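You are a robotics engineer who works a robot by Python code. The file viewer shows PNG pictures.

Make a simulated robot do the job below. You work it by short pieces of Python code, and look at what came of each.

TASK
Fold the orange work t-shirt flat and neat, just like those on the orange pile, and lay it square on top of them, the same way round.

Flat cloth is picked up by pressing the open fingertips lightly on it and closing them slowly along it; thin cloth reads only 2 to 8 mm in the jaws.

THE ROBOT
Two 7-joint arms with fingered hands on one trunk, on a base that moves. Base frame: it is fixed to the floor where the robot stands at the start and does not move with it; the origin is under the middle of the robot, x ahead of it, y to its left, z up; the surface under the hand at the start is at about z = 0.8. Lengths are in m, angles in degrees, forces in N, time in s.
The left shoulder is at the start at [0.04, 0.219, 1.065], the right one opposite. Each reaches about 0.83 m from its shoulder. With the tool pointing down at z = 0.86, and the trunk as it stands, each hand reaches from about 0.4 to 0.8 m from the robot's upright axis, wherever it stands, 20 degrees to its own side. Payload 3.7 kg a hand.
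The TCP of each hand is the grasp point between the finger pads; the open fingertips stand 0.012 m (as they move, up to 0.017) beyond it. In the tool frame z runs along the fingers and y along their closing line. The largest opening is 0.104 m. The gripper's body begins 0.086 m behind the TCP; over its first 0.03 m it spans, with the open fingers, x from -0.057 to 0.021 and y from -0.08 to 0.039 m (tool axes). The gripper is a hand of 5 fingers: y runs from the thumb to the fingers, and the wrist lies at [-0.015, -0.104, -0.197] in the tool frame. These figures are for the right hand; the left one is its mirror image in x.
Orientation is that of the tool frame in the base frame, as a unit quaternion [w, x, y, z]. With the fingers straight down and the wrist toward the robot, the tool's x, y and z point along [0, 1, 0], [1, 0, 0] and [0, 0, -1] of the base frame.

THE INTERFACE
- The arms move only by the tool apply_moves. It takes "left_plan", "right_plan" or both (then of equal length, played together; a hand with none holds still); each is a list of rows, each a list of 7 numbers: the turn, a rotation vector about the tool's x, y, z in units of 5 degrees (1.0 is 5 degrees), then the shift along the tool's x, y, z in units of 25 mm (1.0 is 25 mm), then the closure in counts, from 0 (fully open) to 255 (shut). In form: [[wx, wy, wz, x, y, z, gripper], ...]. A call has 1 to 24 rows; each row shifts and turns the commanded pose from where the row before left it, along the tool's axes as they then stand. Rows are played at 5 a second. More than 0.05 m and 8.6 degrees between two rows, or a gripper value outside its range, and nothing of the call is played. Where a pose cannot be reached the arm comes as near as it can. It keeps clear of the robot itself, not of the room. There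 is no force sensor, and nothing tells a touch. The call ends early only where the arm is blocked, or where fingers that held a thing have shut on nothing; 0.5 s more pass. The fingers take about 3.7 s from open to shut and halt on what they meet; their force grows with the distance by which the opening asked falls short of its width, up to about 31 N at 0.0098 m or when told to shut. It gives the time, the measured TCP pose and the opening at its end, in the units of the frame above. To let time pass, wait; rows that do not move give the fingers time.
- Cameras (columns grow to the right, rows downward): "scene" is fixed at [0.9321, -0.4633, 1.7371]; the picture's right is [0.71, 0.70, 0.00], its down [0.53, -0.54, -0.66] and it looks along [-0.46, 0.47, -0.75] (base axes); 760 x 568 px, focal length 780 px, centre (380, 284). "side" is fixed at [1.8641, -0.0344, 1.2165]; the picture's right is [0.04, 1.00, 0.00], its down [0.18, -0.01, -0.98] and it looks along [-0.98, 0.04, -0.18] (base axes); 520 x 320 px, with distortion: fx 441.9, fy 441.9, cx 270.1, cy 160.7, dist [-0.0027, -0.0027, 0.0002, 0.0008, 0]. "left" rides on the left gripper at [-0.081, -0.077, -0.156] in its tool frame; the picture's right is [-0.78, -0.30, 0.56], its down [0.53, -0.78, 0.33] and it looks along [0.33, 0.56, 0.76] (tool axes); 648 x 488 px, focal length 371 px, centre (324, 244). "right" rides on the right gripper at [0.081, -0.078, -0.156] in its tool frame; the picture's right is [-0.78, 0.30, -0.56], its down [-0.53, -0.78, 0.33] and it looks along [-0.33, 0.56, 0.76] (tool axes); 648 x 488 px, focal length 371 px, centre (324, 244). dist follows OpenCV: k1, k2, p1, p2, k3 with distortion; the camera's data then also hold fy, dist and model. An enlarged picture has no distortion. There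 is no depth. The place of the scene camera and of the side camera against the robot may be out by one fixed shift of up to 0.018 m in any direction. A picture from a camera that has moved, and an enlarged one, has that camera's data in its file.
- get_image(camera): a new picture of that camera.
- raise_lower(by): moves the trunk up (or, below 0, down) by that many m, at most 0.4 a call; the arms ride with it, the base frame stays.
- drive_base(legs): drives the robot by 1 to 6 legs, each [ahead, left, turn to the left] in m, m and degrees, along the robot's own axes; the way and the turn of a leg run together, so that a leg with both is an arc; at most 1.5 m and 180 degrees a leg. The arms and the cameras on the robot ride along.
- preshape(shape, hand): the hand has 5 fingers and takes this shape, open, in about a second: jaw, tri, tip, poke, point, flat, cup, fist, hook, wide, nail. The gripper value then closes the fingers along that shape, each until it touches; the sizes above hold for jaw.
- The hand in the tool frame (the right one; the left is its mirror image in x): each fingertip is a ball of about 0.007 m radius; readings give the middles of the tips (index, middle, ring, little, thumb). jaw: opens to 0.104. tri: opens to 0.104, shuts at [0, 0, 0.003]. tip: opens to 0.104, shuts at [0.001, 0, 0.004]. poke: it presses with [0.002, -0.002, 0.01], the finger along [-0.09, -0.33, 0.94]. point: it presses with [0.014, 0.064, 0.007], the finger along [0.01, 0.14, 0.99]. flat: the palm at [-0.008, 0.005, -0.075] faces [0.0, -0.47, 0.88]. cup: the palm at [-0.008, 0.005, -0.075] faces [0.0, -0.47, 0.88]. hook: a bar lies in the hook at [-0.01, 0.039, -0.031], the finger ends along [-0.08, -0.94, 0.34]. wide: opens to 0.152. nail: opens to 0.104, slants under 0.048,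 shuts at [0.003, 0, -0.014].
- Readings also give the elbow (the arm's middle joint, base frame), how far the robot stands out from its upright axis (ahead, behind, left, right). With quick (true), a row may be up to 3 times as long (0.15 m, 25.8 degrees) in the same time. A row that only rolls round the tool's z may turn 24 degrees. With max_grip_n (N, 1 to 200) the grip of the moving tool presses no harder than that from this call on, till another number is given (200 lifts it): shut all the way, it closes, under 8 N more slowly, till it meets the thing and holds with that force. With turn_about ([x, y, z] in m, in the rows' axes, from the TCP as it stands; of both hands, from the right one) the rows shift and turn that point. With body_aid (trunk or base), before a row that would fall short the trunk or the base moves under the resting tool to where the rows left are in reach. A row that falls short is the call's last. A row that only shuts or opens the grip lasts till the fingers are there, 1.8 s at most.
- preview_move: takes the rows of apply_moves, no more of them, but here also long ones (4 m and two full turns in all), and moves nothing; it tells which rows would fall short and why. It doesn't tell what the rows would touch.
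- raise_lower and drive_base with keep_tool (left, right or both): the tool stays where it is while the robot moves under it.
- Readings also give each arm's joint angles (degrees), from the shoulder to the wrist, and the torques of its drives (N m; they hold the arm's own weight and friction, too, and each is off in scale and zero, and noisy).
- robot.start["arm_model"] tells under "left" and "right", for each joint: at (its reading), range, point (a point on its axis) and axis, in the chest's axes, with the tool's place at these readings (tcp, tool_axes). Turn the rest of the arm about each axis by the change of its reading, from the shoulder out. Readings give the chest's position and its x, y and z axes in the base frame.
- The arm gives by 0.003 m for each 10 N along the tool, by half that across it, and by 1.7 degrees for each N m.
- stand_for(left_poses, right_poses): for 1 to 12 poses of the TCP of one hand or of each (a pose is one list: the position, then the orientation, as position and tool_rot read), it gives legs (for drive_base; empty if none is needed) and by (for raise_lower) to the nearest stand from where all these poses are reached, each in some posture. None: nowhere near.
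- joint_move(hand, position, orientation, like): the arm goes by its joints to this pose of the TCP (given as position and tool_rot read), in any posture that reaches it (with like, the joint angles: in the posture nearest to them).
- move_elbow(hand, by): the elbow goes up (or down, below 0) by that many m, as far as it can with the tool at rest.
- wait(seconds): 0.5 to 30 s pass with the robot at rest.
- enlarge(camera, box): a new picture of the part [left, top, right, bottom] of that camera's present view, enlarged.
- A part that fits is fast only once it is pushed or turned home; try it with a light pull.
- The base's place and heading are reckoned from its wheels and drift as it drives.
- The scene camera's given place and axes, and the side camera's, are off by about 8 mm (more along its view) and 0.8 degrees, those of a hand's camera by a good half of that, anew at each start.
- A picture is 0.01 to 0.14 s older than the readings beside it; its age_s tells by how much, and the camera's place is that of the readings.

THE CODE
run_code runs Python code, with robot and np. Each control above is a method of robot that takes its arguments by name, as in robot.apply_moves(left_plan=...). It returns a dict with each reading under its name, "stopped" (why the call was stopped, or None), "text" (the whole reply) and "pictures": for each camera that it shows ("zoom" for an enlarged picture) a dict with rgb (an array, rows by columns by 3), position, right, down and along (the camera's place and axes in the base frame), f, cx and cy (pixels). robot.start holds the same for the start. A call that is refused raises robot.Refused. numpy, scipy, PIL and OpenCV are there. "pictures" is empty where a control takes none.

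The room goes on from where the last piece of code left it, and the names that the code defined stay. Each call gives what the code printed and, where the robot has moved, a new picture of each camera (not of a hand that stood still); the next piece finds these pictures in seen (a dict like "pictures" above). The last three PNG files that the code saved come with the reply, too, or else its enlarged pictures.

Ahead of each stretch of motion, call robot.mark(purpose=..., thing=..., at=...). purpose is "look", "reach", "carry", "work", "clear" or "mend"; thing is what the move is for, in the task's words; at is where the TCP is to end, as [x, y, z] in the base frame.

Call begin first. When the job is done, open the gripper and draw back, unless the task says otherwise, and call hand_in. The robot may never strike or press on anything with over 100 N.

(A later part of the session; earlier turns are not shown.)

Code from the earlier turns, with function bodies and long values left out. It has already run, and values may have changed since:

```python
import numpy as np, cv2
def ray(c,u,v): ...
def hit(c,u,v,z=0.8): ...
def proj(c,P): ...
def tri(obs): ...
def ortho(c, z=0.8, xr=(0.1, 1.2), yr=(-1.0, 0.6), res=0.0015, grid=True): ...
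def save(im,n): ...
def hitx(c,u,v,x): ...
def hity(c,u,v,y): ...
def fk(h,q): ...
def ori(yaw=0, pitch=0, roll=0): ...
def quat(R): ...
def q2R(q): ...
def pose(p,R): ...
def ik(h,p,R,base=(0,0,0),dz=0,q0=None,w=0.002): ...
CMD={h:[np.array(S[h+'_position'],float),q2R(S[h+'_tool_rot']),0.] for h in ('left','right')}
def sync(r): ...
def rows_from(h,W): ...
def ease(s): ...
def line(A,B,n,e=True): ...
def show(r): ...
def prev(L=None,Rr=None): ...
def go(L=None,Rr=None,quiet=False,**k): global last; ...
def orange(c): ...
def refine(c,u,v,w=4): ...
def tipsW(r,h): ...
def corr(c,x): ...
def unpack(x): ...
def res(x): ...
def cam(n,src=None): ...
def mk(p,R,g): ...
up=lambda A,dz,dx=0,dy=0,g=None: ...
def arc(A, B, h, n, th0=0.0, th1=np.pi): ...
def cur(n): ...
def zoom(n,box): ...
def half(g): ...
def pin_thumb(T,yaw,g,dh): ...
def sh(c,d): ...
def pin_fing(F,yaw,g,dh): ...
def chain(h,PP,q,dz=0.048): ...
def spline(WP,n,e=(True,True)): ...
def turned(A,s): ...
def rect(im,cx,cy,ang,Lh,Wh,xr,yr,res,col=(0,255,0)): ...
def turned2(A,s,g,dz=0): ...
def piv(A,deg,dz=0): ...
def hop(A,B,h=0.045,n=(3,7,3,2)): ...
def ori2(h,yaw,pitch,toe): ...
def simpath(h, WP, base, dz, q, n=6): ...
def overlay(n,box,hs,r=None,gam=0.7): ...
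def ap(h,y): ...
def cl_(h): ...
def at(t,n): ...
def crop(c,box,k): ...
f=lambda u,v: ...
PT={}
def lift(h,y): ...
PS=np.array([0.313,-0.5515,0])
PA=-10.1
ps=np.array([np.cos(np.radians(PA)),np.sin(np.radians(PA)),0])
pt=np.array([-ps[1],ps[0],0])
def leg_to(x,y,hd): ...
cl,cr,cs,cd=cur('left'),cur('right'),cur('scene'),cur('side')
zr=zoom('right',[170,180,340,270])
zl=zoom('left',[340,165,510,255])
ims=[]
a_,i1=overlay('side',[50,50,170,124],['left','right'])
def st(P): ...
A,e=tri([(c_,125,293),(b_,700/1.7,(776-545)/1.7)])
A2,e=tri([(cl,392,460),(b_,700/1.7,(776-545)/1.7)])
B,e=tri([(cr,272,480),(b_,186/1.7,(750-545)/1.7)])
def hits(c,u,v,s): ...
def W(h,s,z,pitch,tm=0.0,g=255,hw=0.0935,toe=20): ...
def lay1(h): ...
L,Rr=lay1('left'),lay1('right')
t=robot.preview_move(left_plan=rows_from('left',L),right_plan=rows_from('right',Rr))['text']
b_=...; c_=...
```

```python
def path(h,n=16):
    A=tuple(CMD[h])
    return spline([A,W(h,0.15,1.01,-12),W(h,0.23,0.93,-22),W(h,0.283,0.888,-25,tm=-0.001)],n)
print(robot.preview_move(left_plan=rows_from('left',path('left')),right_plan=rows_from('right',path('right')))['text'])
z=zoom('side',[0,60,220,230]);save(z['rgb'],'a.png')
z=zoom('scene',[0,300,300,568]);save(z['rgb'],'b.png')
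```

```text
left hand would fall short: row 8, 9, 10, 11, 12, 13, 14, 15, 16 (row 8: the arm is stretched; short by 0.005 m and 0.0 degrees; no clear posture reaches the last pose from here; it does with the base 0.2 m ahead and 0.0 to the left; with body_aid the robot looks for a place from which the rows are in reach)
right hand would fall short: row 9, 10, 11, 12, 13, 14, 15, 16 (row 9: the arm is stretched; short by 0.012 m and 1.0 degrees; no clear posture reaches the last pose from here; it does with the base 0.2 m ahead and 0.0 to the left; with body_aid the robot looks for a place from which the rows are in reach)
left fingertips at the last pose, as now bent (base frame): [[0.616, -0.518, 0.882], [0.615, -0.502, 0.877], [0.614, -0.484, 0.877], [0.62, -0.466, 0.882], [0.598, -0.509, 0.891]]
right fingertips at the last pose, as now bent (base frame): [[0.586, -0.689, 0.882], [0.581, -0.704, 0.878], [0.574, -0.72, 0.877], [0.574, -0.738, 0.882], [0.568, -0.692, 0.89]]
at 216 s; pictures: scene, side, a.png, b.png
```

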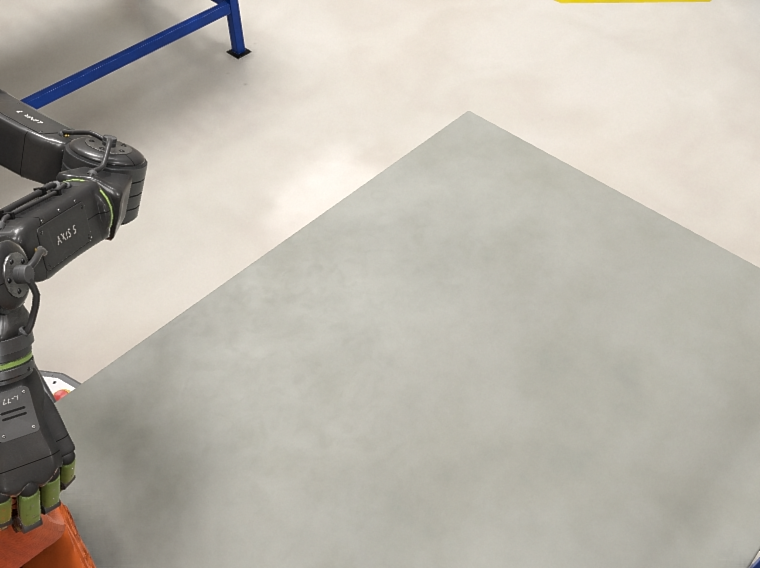

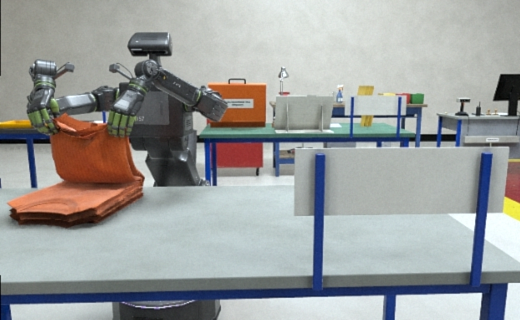

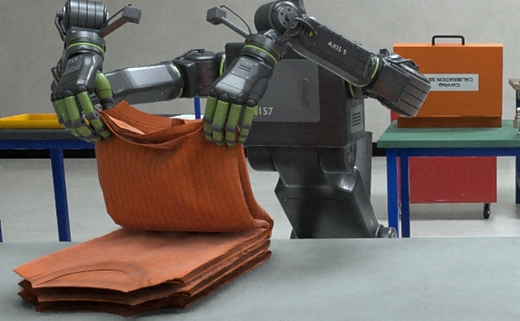

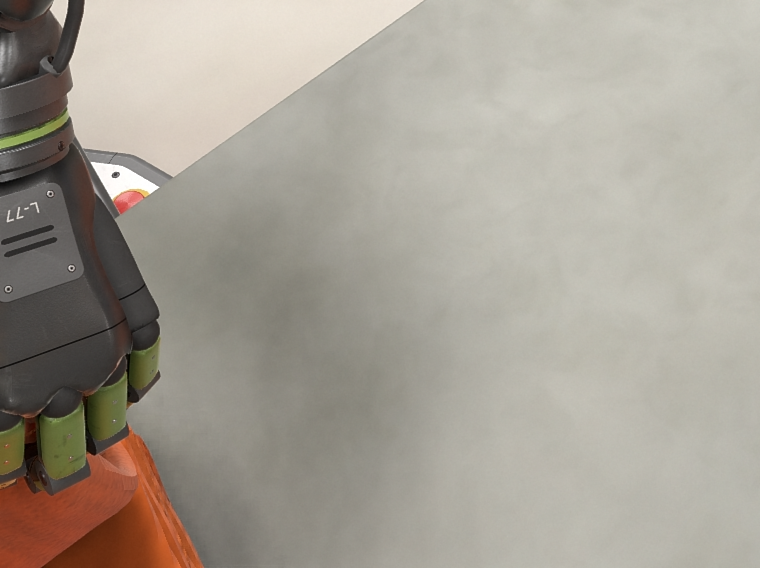

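```python
robot.mark(purpose='carry',thing='folded orange t-shirt',at=[0.59,-0.60,0.888])
r=robot.drive_base(legs=[[0.16,0,0]],keep_tool='both');sync(r);last=r
print(r['text'])
print(st(r['left_position']),st(r['right_position']))
print(robot.preview_move(left_plan=rows_from('left',path('left')),right_plan=rows_from('right',path('right')))['text'])
z=zoom('side',[0,60,220,230]);save(z['rgb'],'a.png')
```

```text
t: 220.0
left_position: [0.4446, -0.4784, 1.0425]
left_tool_rot: [0.065, 0.746, 0.64, -0.171]
left_finger_gap: 0.0078
left_shape: jaw
left_fingertips: [[-0.0061, 0.0116, 0.0043], [0.0105, 0.0104, 0.0044], [0.0281, 0.0061, 0.0004], [0.0425, 0.0072, -0.0124], [-0.001, -0.0098, 0.0025]]
left_joint angles: [82.4, 39.3, -55.6, 114.3, 72.9, -92.8, 74.6]
left_joint torques: [13.44, 0.93, 6.82, -0.66, -0.55, 0.63, -0.03]
left_elbow: [0.3291, -0.1329, 1.09]
right_position: [0.4119, -0.6628, 1.0422]
right_tool_rot: [-0.158, 0.76, 0.624, 0.092]
right_finger_gap: 0.0099
right_shape: jaw
right_fingertips: [[0.0059, 0.0122, 0.0044], [-0.0111, 0.012, 0.0028], [-0.0285, 0.0085, -0.0006], [-0.0423, 0.0089, -0.0126], [0.0, -0.0068, 0.0021]]
right_joint angles: [77.0, 39.6, -48.0, 116.3, 70.6, -98.3, 74.3]
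right_joint torques: [11.97, 2.37, 7.0, -0.29, -0.66, 0.9, 0.02]
right_elbow: [0.2001, -0.94, 1.0679]
trunk travel left (down, up): [-0.35, 0.122]
robot x, y, heading: [-0.0235, -0.491, -8.8]
stands out: [0.52, 0.37, 0.48, 0.49]
chest position: [-0.023, -0.4915, 1.1121]
chest axes: [[0.9885, -0.1514, -0.0019], [0.1514, 0.9885, 0.0001], [0.0019, -0.0004, 1.0]]
[0.1167 0.095  1.0425] [ 0.1169 -0.0922  1.0422]
every row is in reach
left fingertips at the last pose, as now bent (base frame): [[0.616, -0.518, 0.881], [0.615, -0.502, 0.876], [0.614, -0.484, 0.876], [0.621, -0.467, 0.881], [0.598, -0.509, 0.89]]
right fingertips at the last pose, as now bent (base frame): [[0.587, -0.689, 0.882], [0.582, -0.704, 0.877], [0.574, -0.72, 0.876], [0.575, -0.738, 0.882], [0.569, -0.692, 0.89]]
at 220 s; pictures: scene, side, a.png
```

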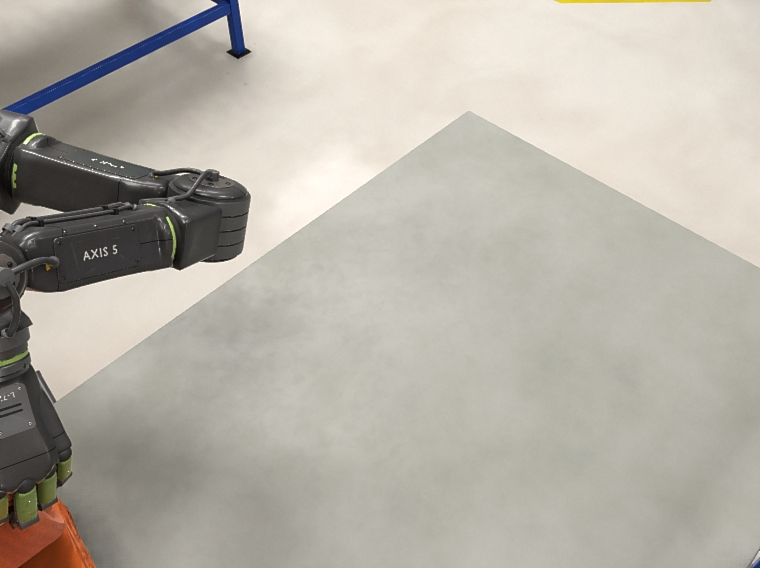

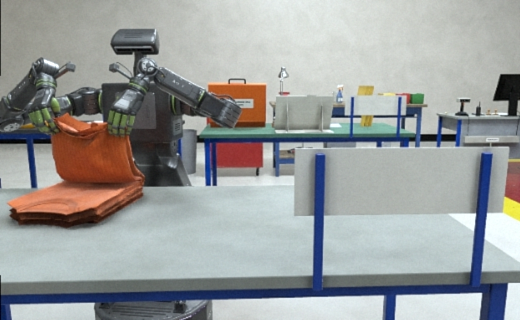

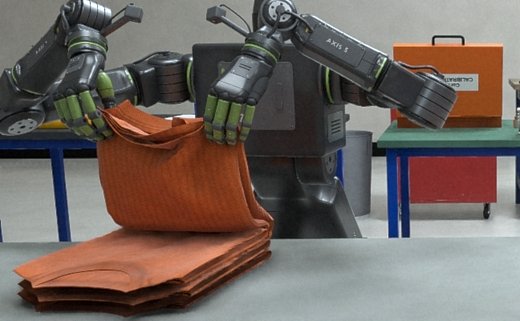

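```python
def path(h,n=14):
    A=tuple(CMD[h])
    return spline([A,W(h,0.15,1.012,-12),W(h,0.225,0.94,-22),W(h,0.27,0.896,-25,tm=-0.001)],n)
robot.mark(purpose='carry',thing='folded orange t-shirt',at=[0.58,-0.60,0.896])
r=go(path('left'),path('right'))
z=zoom('side',[0,100,200,230]);save(z['rgb'],'a.png')
z=zoom('scene',[0,440,170,568]);save(z['rgb'],'b.png')
```

```text
t 223.5 stopped None base [-0.0237, -0.491, -8.8] chest [-0.0212, -0.4918, 1.112]
left [0.5952, -0.5076, 0.8955] err mm [ 0.2  0.2 -0.5] deg [ 0.1 -0.   0.1] gap 0.0065 g 255
   tips [[-0.0055, 0.0093, 0.0037], [0.011, 0.0092, 0.0043], [0.0272, 0.0051, -0.0007], [0.0434, 0.0054, -0.0112], [-0.001, -0.0098, 0.0025]]
   q [77.1, 17.6, -62.2, 55.7, 72.5, -82.0, 41.9] tq [17.16, 0.91, 5.8, 2.6, -0.14, 0.68, 0.08] el [0.358, -0.2479, 1.053]
right [0.5623, -0.6917, 0.8961] err mm [0.1 0.2 0.1] deg [-0.  -0.   0.1] gap 0.0099 g 255
   tips [[0.0059, 0.0122, 0.0044], [-0.0111, 0.012, 0.0028], [-0.0285, 0.0085, -0.0006], [-0.0423, 0.0089, -0.0126], [0.0, -0.0068, 0.0021]]
   q [73.4, 21.4, -55.7, 60.6, 68.1, -85.3, 42.7] tq [16.28, 1.94, 6.43, 1.55, -0.17, 0.8, 0.04] el [0.2551, -0.8568, 1.0372]
at 224 s; pictures: scene, right, left, side, a.png, b.png
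```

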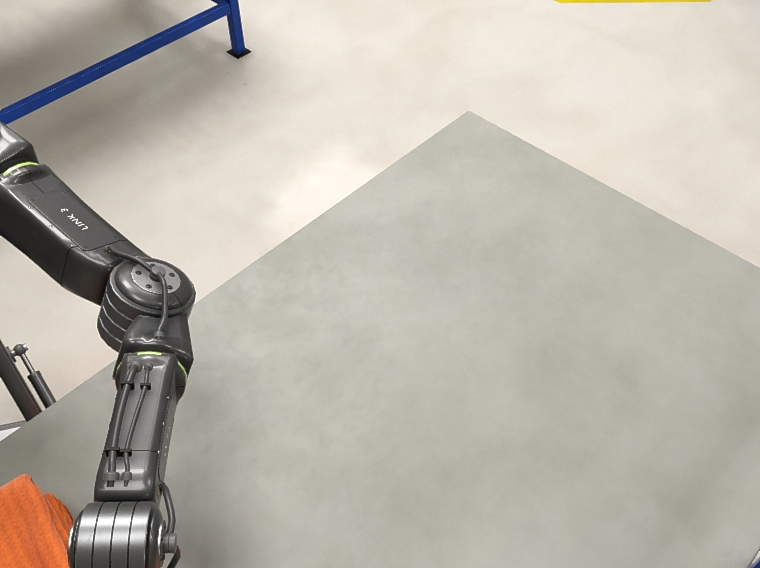

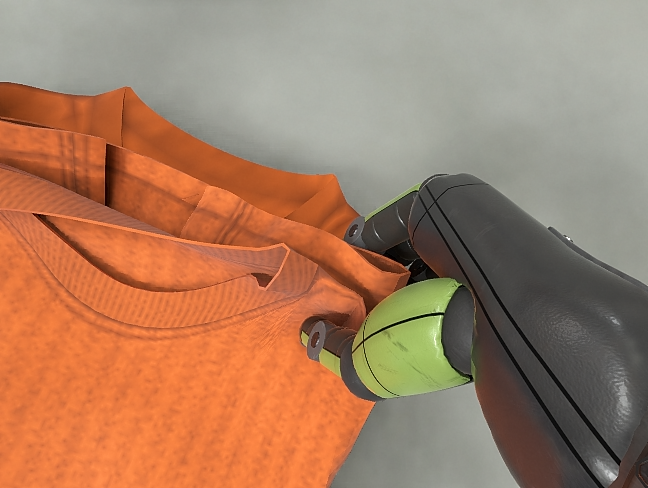

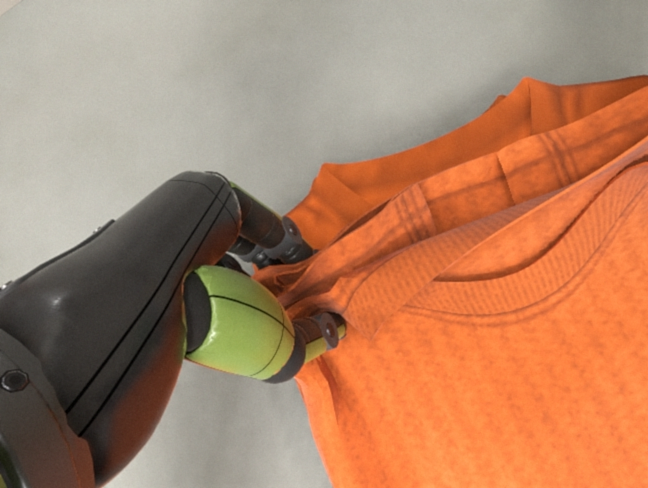

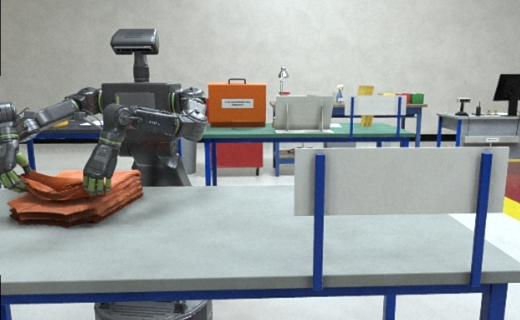

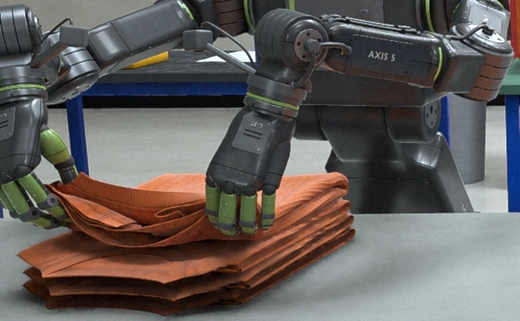

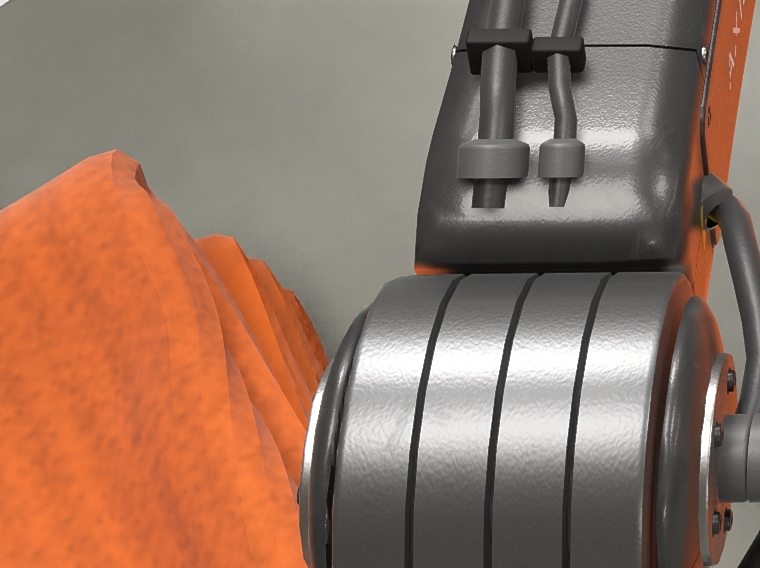

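```python
zs=zoom('side',[100,155,170,215]);save(zs['rgb'],'a.png')
zc=zoom('scene',[0,460,100,540]);save(zc['rgb'],'b.png')
zs2=zoom('side',[0,160,120,235]);save(zs2['rgb'],'c.png')
print(zs['rgb'].shape,zc['rgb'].shape,zs2['rgb'].shape)
```

```text
(321, 520, 3) (568, 760, 3) (321, 520, 3)
at 224 s; pictures: a.png, b.png, c.png
```

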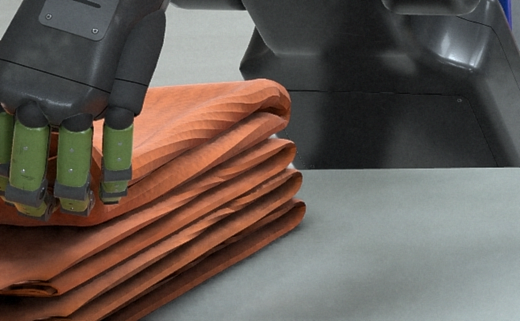

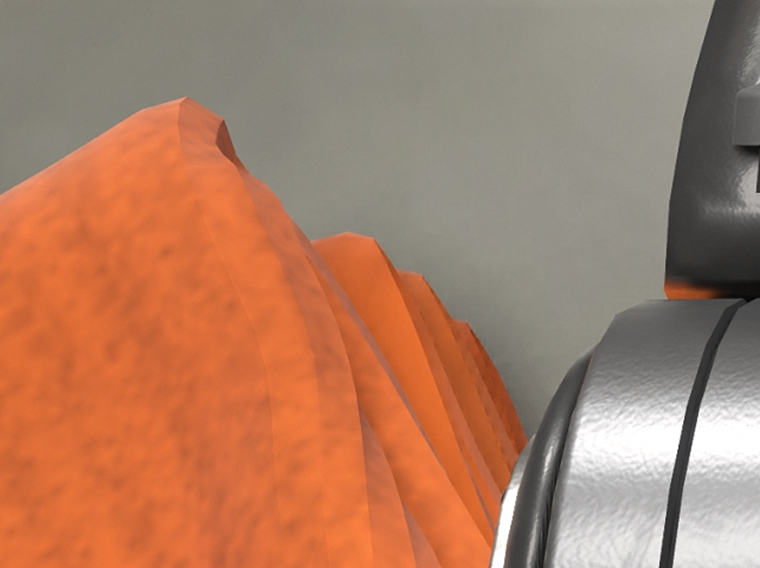

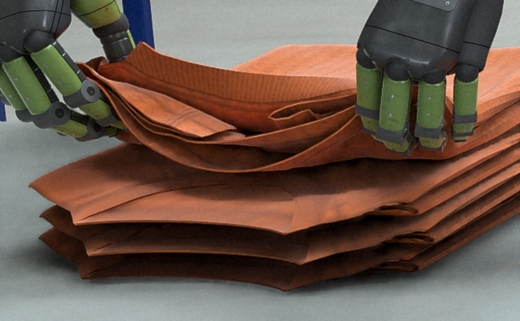

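```python
for nm,a,b in [('ours top',(187,97),(272,80)),('ours outer',(224,121),(290,95)),('p1 top',(348,233),(280,138)),('p1 outer',(375,237),(294,143)),('p2',(422,274),(301,174)),('p3',(467,322),(304,205))]:
    P,e=tri([(zc,*a),(zs,*b)]);print(nm,st(P),e)
cl=cur('left');cr=cur('right')
for nm,a,b in [('pile neck L',(323,163),(127,87)),('pile neck R',(528,77),(334,175))]:
    P,e=tri([(cl,*a),(cr,*b)]);print(nm,st(P),e)
for nm,a,b in [('collar front mid',(509,312),(140,321)),('hem seam mid',(497,154),(106,144))]:
    P,e=tri([(cl,*a),(cr,*b)]);print(nm,st(P),e)
zl=zoom('left',[280,60,648,340]);zr=zoom('right',[0,70,400,370]);save(zl['rgb'],'a.png');save(zr['rgb'],'b.png')
```

```text
ours top [0.002  0.1204 0.8918] [array([-10. ,  15.2]), array([ 4.2, -1.4])]
ours outer [-0.001   0.1262  0.8802] [array([ 5.8, -8.2]), array([-2.4,  0.6])]
p1 top [0.0173 0.1303 0.8572] [array([-8.2, 13. ]), array([ 3.6, -1.2])]
p1 outer [0.016  0.1358 0.8529] [array([ 2.4, -3.3]), array([-1. ,  0.2])]
p2 [0.0134 0.1381 0.8319] [array([ 2.6, -3.6]), array([-1.1,  0.2])]
p3 [0.0136 0.1393 0.8115] [array([ 1.7, -2.2]), array([-0.7,  0.1])]
pile neck L [0.3525 0.0634 0.8654] [array([0.5, 1.1]), array([ 0.3, -1.3])]
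pile neck R [ 0.3535 -0.0725  0.8619] [array([-0.3, -1.3]), array([-0.5,  1.1])]
collar front mid [ 0.2278 -0.0024  0.8588] [array([-0.1, -0.2]), array([-0.1,  0.2])]
hem seam mid [0.298  0.0066 0.9542] [array([-0.1, -0.5]), array([-0.2,  0.4])]
at 224 s; pictures: a.png, b.png
```

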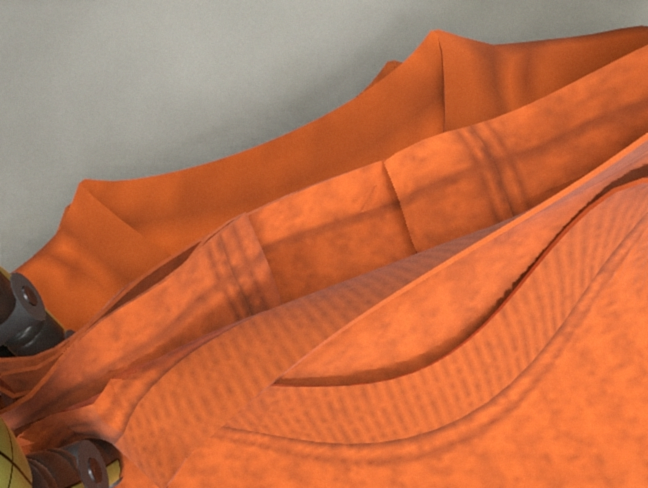

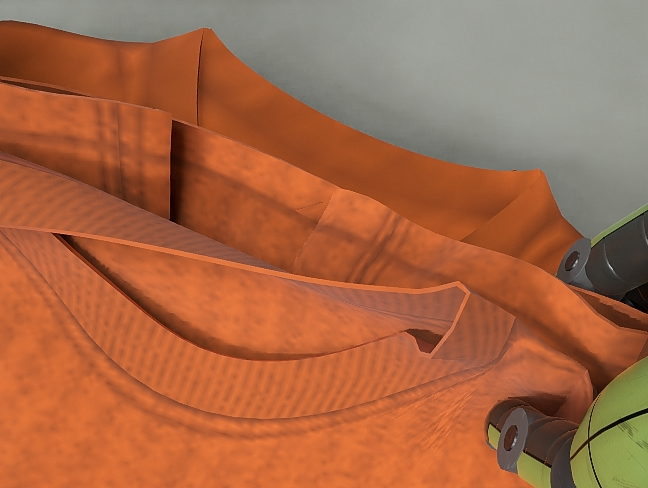

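```python
robot.mark(purpose='carry',thing='folded orange t-shirt',at=[0.594,-0.60,0.888])
L=line(tuple(CMD['left']),W('left',0.286,0.888,-25,tm=0.001),4);Rr=line(tuple(CMD['right']),W('right',0.286,0.888,-25,tm=0.001),4)
r=go(L,Rr)
zs=zoom('side',[100,155,170,215]);save(zs['rgb'],'a.png')
zc=zoom('scene',[0,460,100,540]);save(zc['rgb'],'b.png')
zs2=zoom('side',[0,160,120,235]);save(zs2['rgb'],'c.png')
```

```text
t 224.9 stopped None base [-0.0237, -0.491, -8.8] chest [-0.0212, -0.4919, 1.112]
left [0.6114, -0.5088, 0.8881] err mm [ 0.3 -0.2  0.1] deg [-0.  -0.   0.2] gap 0.0061 g 255
   tips [[-0.0051, 0.01, 0.004], [0.011, 0.0092, 0.0043], [0.0284, 0.0048, 0.0007], [0.0434, 0.0054, -0.0112], [-0.001, -0.0098, 0.0025]]
   q [78.0, 14.4, -62.0, 47.5, 72.5, -80.4, 37.2] tq [17.99, 0.91, 4.79, 2.96, -0.2, 0.57, 0.13] el [0.3601, -0.2661, 1.057]
right [0.579, -0.6929, 0.8878] err mm [ 0.7 -0.2 -0.2] deg [-0.  0. -0.] gap 0.0099 g 255
   tips [[0.0059, 0.0122, 0.0044], [-0.0111, 0.012, 0.0028], [-0.0285, 0.0085, -0.0006], [-0.0423, 0.0089, -0.0126], [0.0, -0.0068, 0.0021]]
   q [74.6, 18.2, -55.8, 52.8, 67.7, -83.4, 38.9] tq [17.34, 1.62, 5.5, 1.72, -0.15, 0.8, 0.03] el [0.2641, -0.8411, 1.042]
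at 226 s; pictures: scene, right, left, side, a.png, b.png, c.png
```

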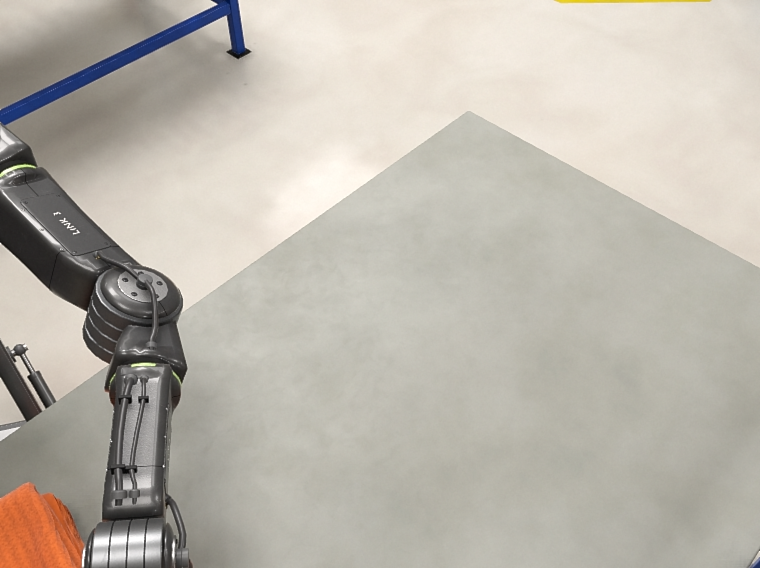

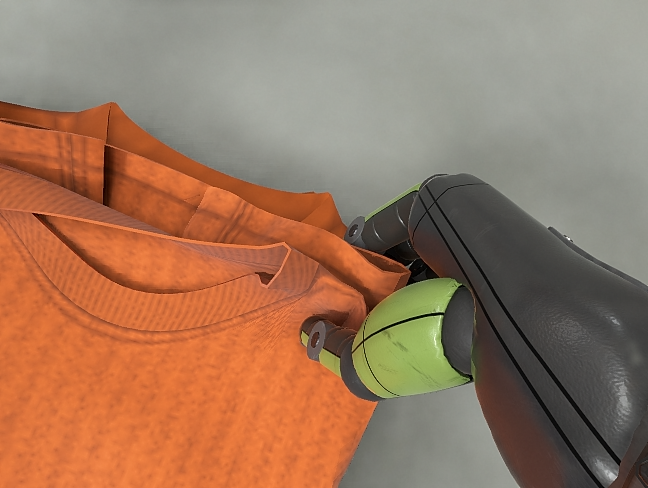

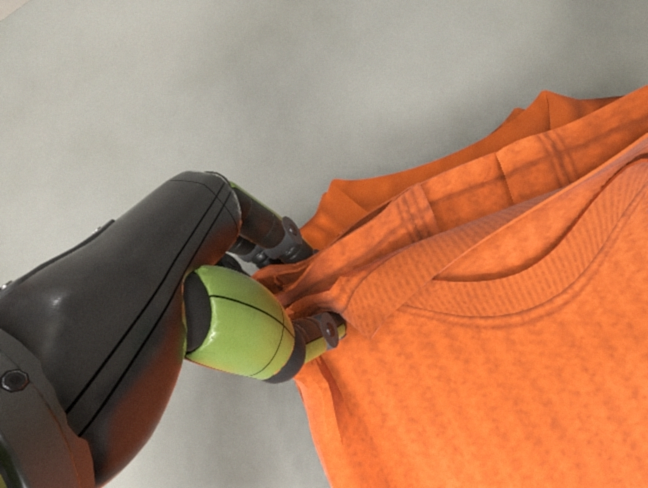

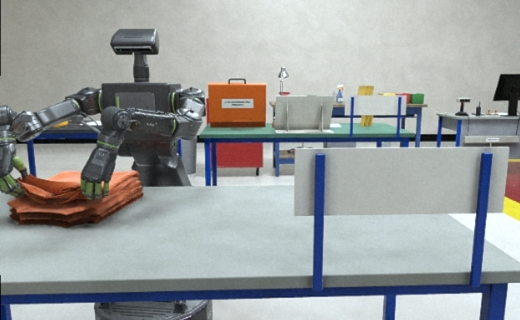

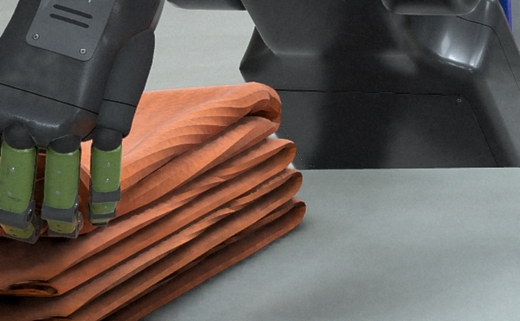

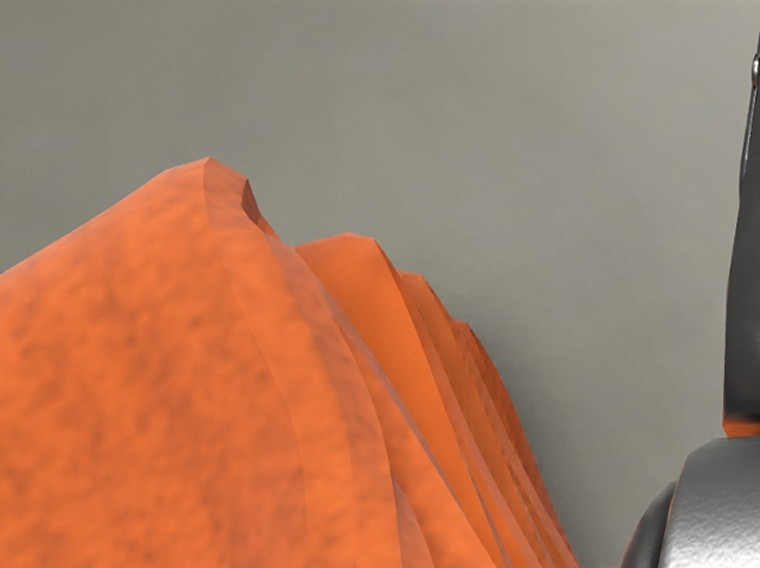

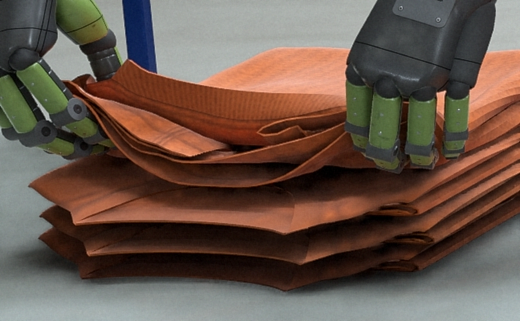

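```python
for nm,a,b in [('ours top',(210,157),(258,83)),('ours outer',(247,179),(280,98)),('p1 outer',(375,237),(294,143))]:
    P,e=tri([(zc,*a),(zs,*b)]);print(nm,st(P),e)
cl=cur('left');cr=cur('right')
for z_ in (0.865,0.875,0.885):
    print(z_,'L edge',[st(hit(cl,u,v,z_))[:2] for u,v in [(298,378),(312,440),(330,487)]],'R edge',[st(hit(cr,u,v,z_))[:2] for u,v in [(376,403),(358,445),(337,487)]])
zs3=zoom('side',[0,150,150,240]);save(zs3['rgb'],'a.png')
# far (right) fold corner in side view
zs4=zoom('side',[40,155,110,200]);save(zs4['rgb'],'b.png')
for t in (-0.14,-0.13,-0.12):
    print(t,[proj(zs4,PS+s*ps+t*pt+[0,0,z]).round() for s,z in ((0.01,0.885),(0.02,0.885),(0.1,0.875))])
```

```text
ours top [0.0163 0.1188 0.8931] [array([-14.7,  22.5]), array([ 6.2, -1.9])]
ours outer [0.0121 0.1255 0.8811] [array([ 5. , -7.1]), array([-2.1,  0.5])]
p1 outer [0.016  0.1358 0.8529] [array([ 2.4, -3.3]), array([-1. ,  0.2])]
0.865 L edge [array([0.2549, 0.126 ]), array([0.2211, 0.1309]), array([0.1951, 0.1305])] R edge [array([ 0.2532, -0.1425]), array([ 0.2289, -0.141 ]), array([ 0.205, -0.138])]
0.875 L edge [array([0.2564, 0.1233]), array([0.2241, 0.128 ]), array([0.1993, 0.1277])] R edge [array([ 0.2549, -0.1391]), array([ 0.2318, -0.1376]), array([ 0.2089, -0.1348])]
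0.885 L edge [array([0.2579, 0.1207]), array([0.2272, 0.1252]), array([0.2036, 0.1249])] R edge [array([ 0.2567, -0.1357]), array([ 0.2346, -0.1343]), array([ 0.2129, -0.1315])]
-0.14 [array([202., 108.]), array([190., 112.]), array([ 90., 168.])]
-0.13 [array([221., 108.]), array([209., 113.]), array([110., 169.])]
-0.12 [array([239., 109.]), array([228., 113.]), array([130., 169.])]
at 226 s; pictures: a.png, b.png
```

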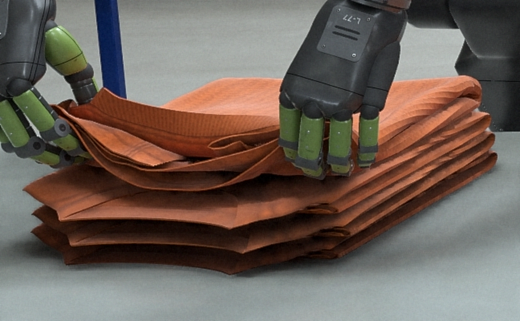

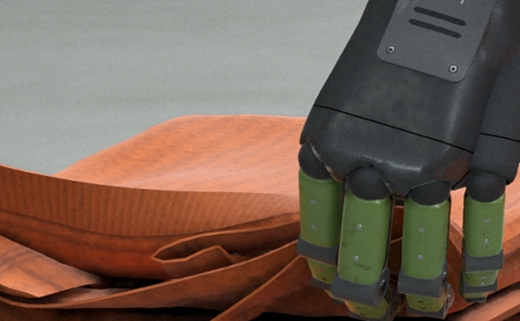

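```python
def rel(h):
    A=tuple(CMD[h])
    a=line(A,W(h,0.290,0.892,-24,tm=0.002,g=195),4,e=False)
    b=spline([a[-1],W(h,0.32,0.894,-17,tm=0.002,g=165),W(h,0.36,0.897,-7,tm=0.002,g=140),W(h,0.385,0.93,0,tm=0.002,g=125,hw=0.10),W(h,0.35,1.0,3,tm=0.002,g=110,hw=0.125),W(h,0.27,1.04,3,tm=0.002,g=100,hw=0.15)],18)
    return a+b
RL,RR=rel('left'),rel('right')
print(robot.preview_move(left_plan=rows_from('left',RL),right_plan=rows_from('right',RR))['text'])
for p,R,g in RL:
    f=p+R@np.array([0.028,half(g),0.0]);m=p+R@np.array([0.011,half(g),0.004]);t=p+R@np.array([0,-half(g),0.003])
    print(st(p),round(g),'ring',st(f),'thumb',st(t))
```

```text
every row is in reach
left fingertips at the last pose, as now bent (base frame): [[0.615, -0.456, 1.038], [0.616, -0.441, 1.033], [0.616, -0.424, 1.03], [0.619, -0.406, 1.037], [0.596, -0.448, 1.038]]
right fingertips at the last pose, as now bent (base frame): [[0.567, -0.74, 1.04], [0.564, -0.756, 1.035], [0.557, -0.772, 1.032], [0.555, -0.789, 1.038], [0.547, -0.743, 1.039]]
[0.287  0.0947 0.889 ] 240 ring [0.2926 0.1211 0.8759] thumb [0.2762 0.0937 0.8909]
[0.288 0.095 0.89 ] 225 ring [0.2964 0.1213 0.8756] thumb [0.2744 0.094  0.8931]
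[0.289  0.0953 0.891 ] 210 ring [0.3003 0.1216 0.8754] thumb [0.2726 0.0942 0.8953]
[0.29   0.0955 0.892 ] 195 ring [0.3041 0.1218 0.8752] thumb [0.2708 0.0945 0.8975]
[0.2977 0.0956 0.8928] 187 ring [0.3138 0.1219 0.8759] thumb [0.2769 0.0945 0.8983]
[0.307  0.0956 0.8936] 178 ring [0.3255 0.1219 0.8767] thumb [0.2842 0.0946 0.8989]
[0.3177 0.0955 0.894 ] 167 ring [0.3391 0.1218 0.8772] thumb [0.2927 0.0945 0.899 ]
[0.3296 0.0953 0.8936] 159 ring [0.3534 0.1216 0.8775] thumb [0.3027 0.0943 0.8977]
[0.3424 0.0951 0.8932] 151 ring [0.3686 0.1214 0.8781] thumb [0.3138 0.0941 0.8962]
[0.3557 0.0953 0.8953] 143 ring [0.3844 0.1216 0.8816] thumb [0.3252 0.0943 0.8968]
[0.369  0.0963 0.9027] 136 ring [0.3998 0.1227 0.8903] thumb [0.3371 0.0953 0.9027]
[0.38   0.0987 0.9158] 130 ring [0.4126 0.125  0.9049] thumb [0.347  0.0977 0.9143]
[0.3853 0.1028 0.933 ] 124 ring [0.4195 0.1291 0.9235] thumb [0.3512 0.1018 0.9301]
[0.3828 0.1086 0.9525] 120 ring [0.4179 0.1349 0.9435] thumb [0.3478 0.1076 0.9491]
[0.3737 0.1155 0.9721] 116 ring [0.4097 0.1418 0.9637] thumb [0.338  0.1144 0.9682]
[0.3601 0.1226 0.9901] 112 ring [0.3971 0.1489 0.9821] thumb [0.3237 0.1216 0.9857]
[0.3441 0.1293 1.0048] 109 ring [0.3818 0.1556 0.9972] thumb [0.3071 0.1283 1.    ]
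[0.3273 0.1353 1.0159] 107 ring [0.3655 0.1616 1.0083] thumb [0.2898 0.1342 1.0111]
[0.3107 0.1405 1.0243] 105 ring [0.3493 0.1668 1.0168] thumb [0.2728 0.1394 1.0195]
[0.2952 0.145  1.0308] 103 ring [0.3342 0.1713 1.0233] thumb [0.2569 0.144  1.026 ]
[0.2814 0.1488 1.0359] 101 ring [0.3207 0.1752 1.0284] thumb [0.2428 0.1478 1.0311]
[0.27  0.152 1.04 ] 100 ring [0.3096 0.1783 1.0325] thumb [0.2311 0.151  1.0351]
at 226 s; pictures: scene, side
```

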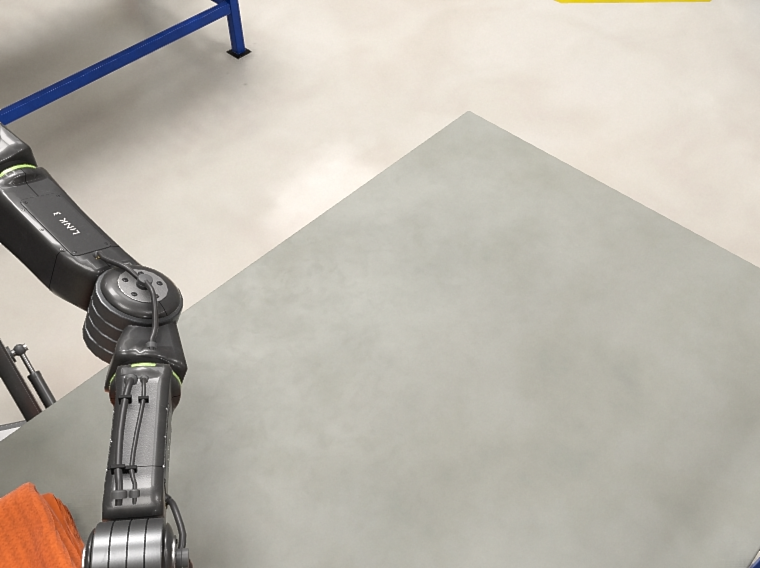

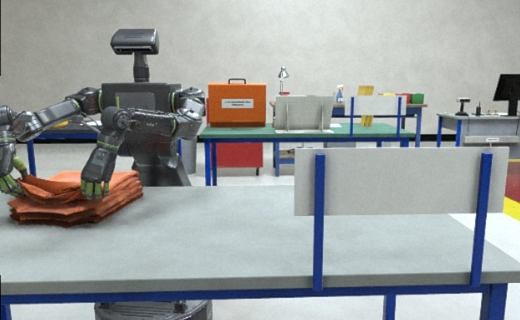

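```python
robot.mark(purpose='clear',thing='folded orange t-shirt',at=[0.676,-0.615,0.903])
r=go(RL[:11],RR[:11])
zs3=zoom('side',[0,150,150,240]);save(zs3['rgb'],'a.png')
```

```text
t 229.0 stopped None base [-0.0237, -0.491, -8.8] chest [-0.0208, -0.4918, 1.112]
left [0.6932, -0.5217, 0.9019] err mm [ 0.  -0.3 -0.8] deg [0.  0.1 0.2] gap 0.0473 g 136
   tips [[-0.0056, 0.0312, 0.0044], [0.0101, 0.0313, 0.0043], [0.0272, 0.0305, 0.0009], [0.0426, 0.0332, -0.0115], [0.0, -0.0311, 0.0033]]
   q [79.0, 11.0, -60.7, 39.6, 65.2, -61.4, 29.4] tq [18.04, 0.55, 4.78, 2.23, 0.01, 0.78, 0.04] el [0.3619, -0.2839, 1.062]
right [0.6615, -0.7073, 0.903] err mm [ 1.4 -0.2  0.3] deg [ 0.1  0.2 -0. ] gap 0.0473 g 136
   tips [[0.0063, 0.0305, 0.0048], [-0.0111, 0.0312, 0.0046], [-0.028, 0.0322, 0.0005], [-0.0429, 0.0332, -0.0126], [0.0005, -0.0326, 0.0028]]
   q [76.0, 14.9, -54.9, 45.1, 59.9, -64.4, 31.3] tq [17.93, 0.35, 5.19, 2.03, -0.05, 1.02, 0.01] el [0.2721, -0.825, 1.0491]
at 229 s; pictures: scene, right, left, side, a.png
```

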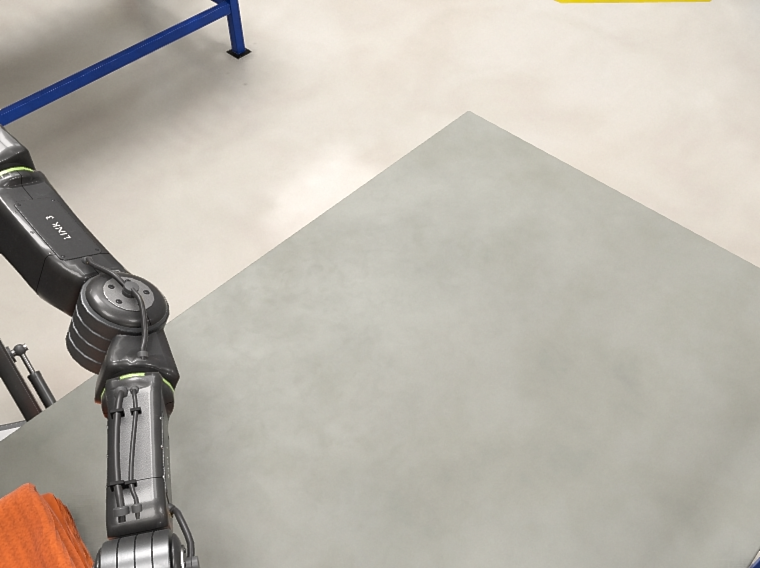

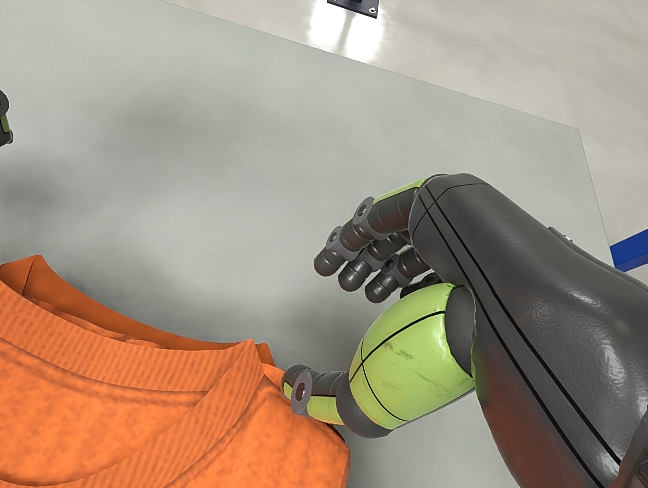

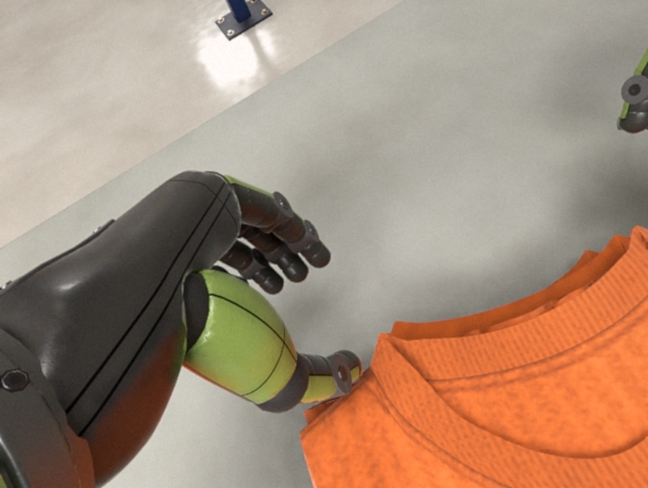

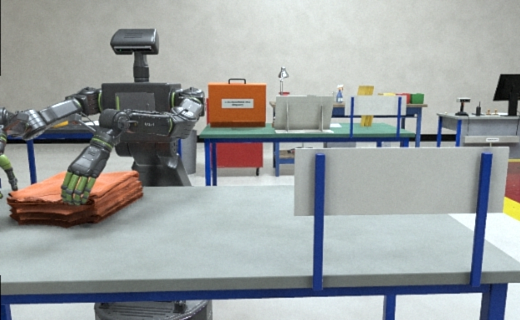

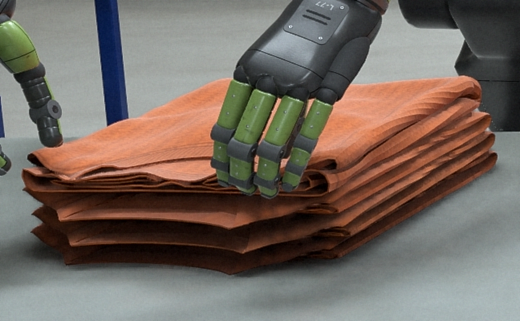

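```python
def out(h):
    A=tuple(CMD[h])
    return spline([A,W(h,0.372,0.94,-3,g=120,hw=0.103),W(h,0.29,1.03,-5,g=90,hw=0.125,toe=17),W(h,0.10,1.09,-12,g=60,hw=0.15,toe=12)],16)
OL,OR=out('left'),out('right')
t=robot.preview_move(left_plan=rows_from('left',OL),right_plan=rows_from('right',OR))['text'];print(t)
if t.startswith('every'):
    robot.mark(purpose='clear',thing='folded orange t-shirt',at=[0.41,-0.57,1.09])
    r=go(OL,OR)
    zs3=zoom('side',[0,150,150,240]);save(zs3['rgb'],'a.png')
```

```text
every row is in reach
left fingertips at the last pose, as now bent (base frame): [[0.466, -0.432, 1.081], [0.468, -0.416, 1.077], [0.471, -0.4, 1.077], [0.479, -0.383, 1.086], [0.406, -0.415, 1.094]]
right fingertips at the last pose, as now bent (base frame): [[0.416, -0.716, 1.082], [0.412, -0.732, 1.078], [0.41, -0.749, 1.078], [0.41, -0.767, 1.086], [0.354, -0.711, 1.094]]
t 232.7 stopped None base [-0.0237, -0.491, -8.8] chest [-0.0225, -0.4915, 1.1119]
left [0.4375, -0.4203, 1.0903] err mm [-0.3  1.1  0.3] deg [0.2 0.1 0. ] gap 0.0792 g 60
   tips [[-0.0063, 0.046, 0.0039], [0.0112, 0.0476, 0.0046], [0.0275, 0.0473, 0.0014], [0.0424, 0.0454, -0.0127], [-0.0001, -0.0484, 0.0024]]
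   q [94.3, 42.9, -58.1, 108.1, 85.2, -102.0, 66.5] tq [12.04, -0.33, 6.44, -0.92, -0.46, 0.37, -0.01] el [0.3178, -0.116, 1.1407]
right [0.386, -0.7173, 1.0906] err mm [ 0.9 -0.6  0.6] deg [ 0.1 -0.2 -0.2] gap 0.0796 g 60
   tips [[0.0071, 0.0469, 0.0041], [-0.0115, 0.0474, 0.0042], [-0.0271, 0.047, 0.0001], [-0.0432, 0.0482, -0.0143], [0.0004, -0.0476, 0.0029]]
   q [94.0, 46.8, -57.3, 110.4, 85.8, -102.3, 67.8] tq [11.47, -0.76, 7.06, -1.53, -0.5, 0.56, -0.02] el [0.1739, -0.965, 1.1391]
at 233 s; pictures: scene, right, left, side, a.png
```

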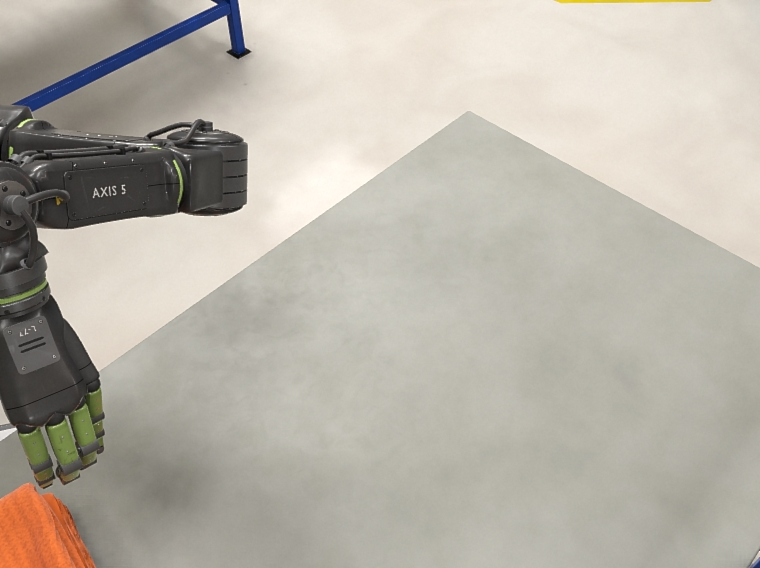

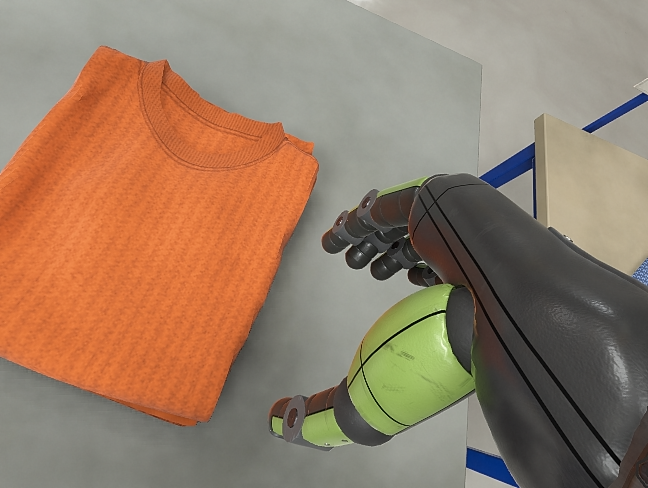

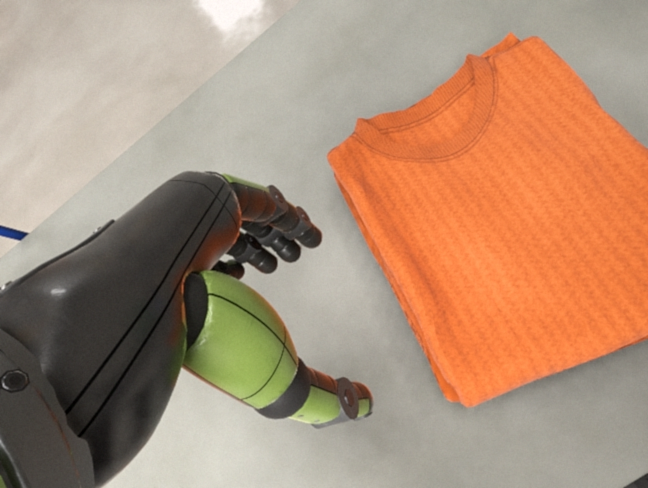

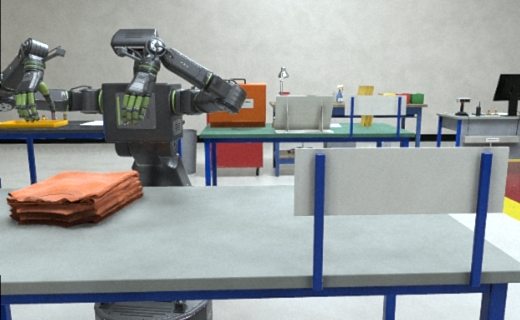

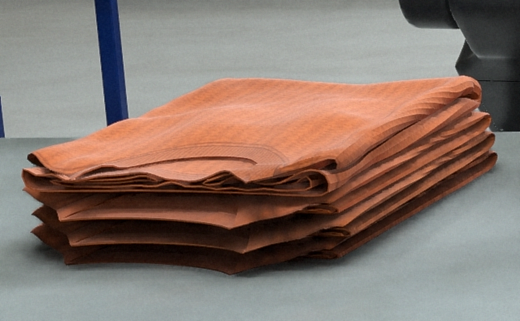

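```python
cl=cur('left');cr=cur('right')
def ortho_st(c,z,res=0.0007):
    ss=np.arange(0.40,-0.05,-res);ts=np.arange(0.19,-0.19,-res)
    S,T=np.meshgrid(ss,ts,indexing='ij')
    P=PS+S[...,None]*ps+T[...,None]*pt+np.array([0,0,z])
    uv=proj(c,P).astype(np.float32)
    im=cv2.remap(np.ascontiguousarray(c['rgb']),uv[...,0],uv[...,1],cv2.INTER_LINEAR)
    return im
def px(s,t,res=0.0007): return (int(round((0.19-t)/res)),int(round((0.40-s)/res)))
poly=[(0.014,0.135),(0.32,0.138),(0.354,0.071),(0.354,-0.075),(0.318,-0.134),(0.003,-0.131)]
ims=[]
for c in (cl,cr):
    im=ortho_st(c,0.88);cv2.polylines(im,[np.array([px(*p) for p in poly])],True,(0,255,255),1);ims.append(im)
save(np.hstack(ims),'a.png')
for nm,a,b in [('neck L',(359,118),(165,59)),('neck R',(469,54),(281,122)),('sh L',(328,155),(101,46)),('sh R',(537,36),(318,161)),('hem R',(511,33),(314,144))]:
    P,e=tri([(cl,*a),(cr,*b)]);print(nm,st(P),e)
print('fold L',st(hit(cl,469,407,0.885)),'fold R',st(hit(cr,210,422,0.88)))
zl=zoom('left',[310,10,648,430]);zr=zoom('right',[0,30,340,440]);save(zl['rgb'],'b.png');save(zr['rgb'],'c.png')
```

```text
neck L [0.3318 0.0764 0.897 ] [array([0.4, 0.8]), array([ 0.3, -0.9])]
neck R [ 0.34   -0.0663  0.8882] [array([-0.1, -0.1]), array([-0.1,  0.1])]
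sh L [0.3002 0.1277 0.9075] [array([0.8, 1.5]), array([ 0.6, -1.8])]
sh R [ 0.3101 -0.1265  0.8974] [array([-0.3, -0.6]), array([-0.3,  0.5])]
hem R [ 0.3352 -0.1136  0.8892] [array([-0.,  0.]), array([-0., -0.])]
fold L [0.0071 0.1145 0.885 ] fold R [ 0.0138 -0.1431  0.88  ]
at 233 s; pictures: a.png, b.png, c.png
```

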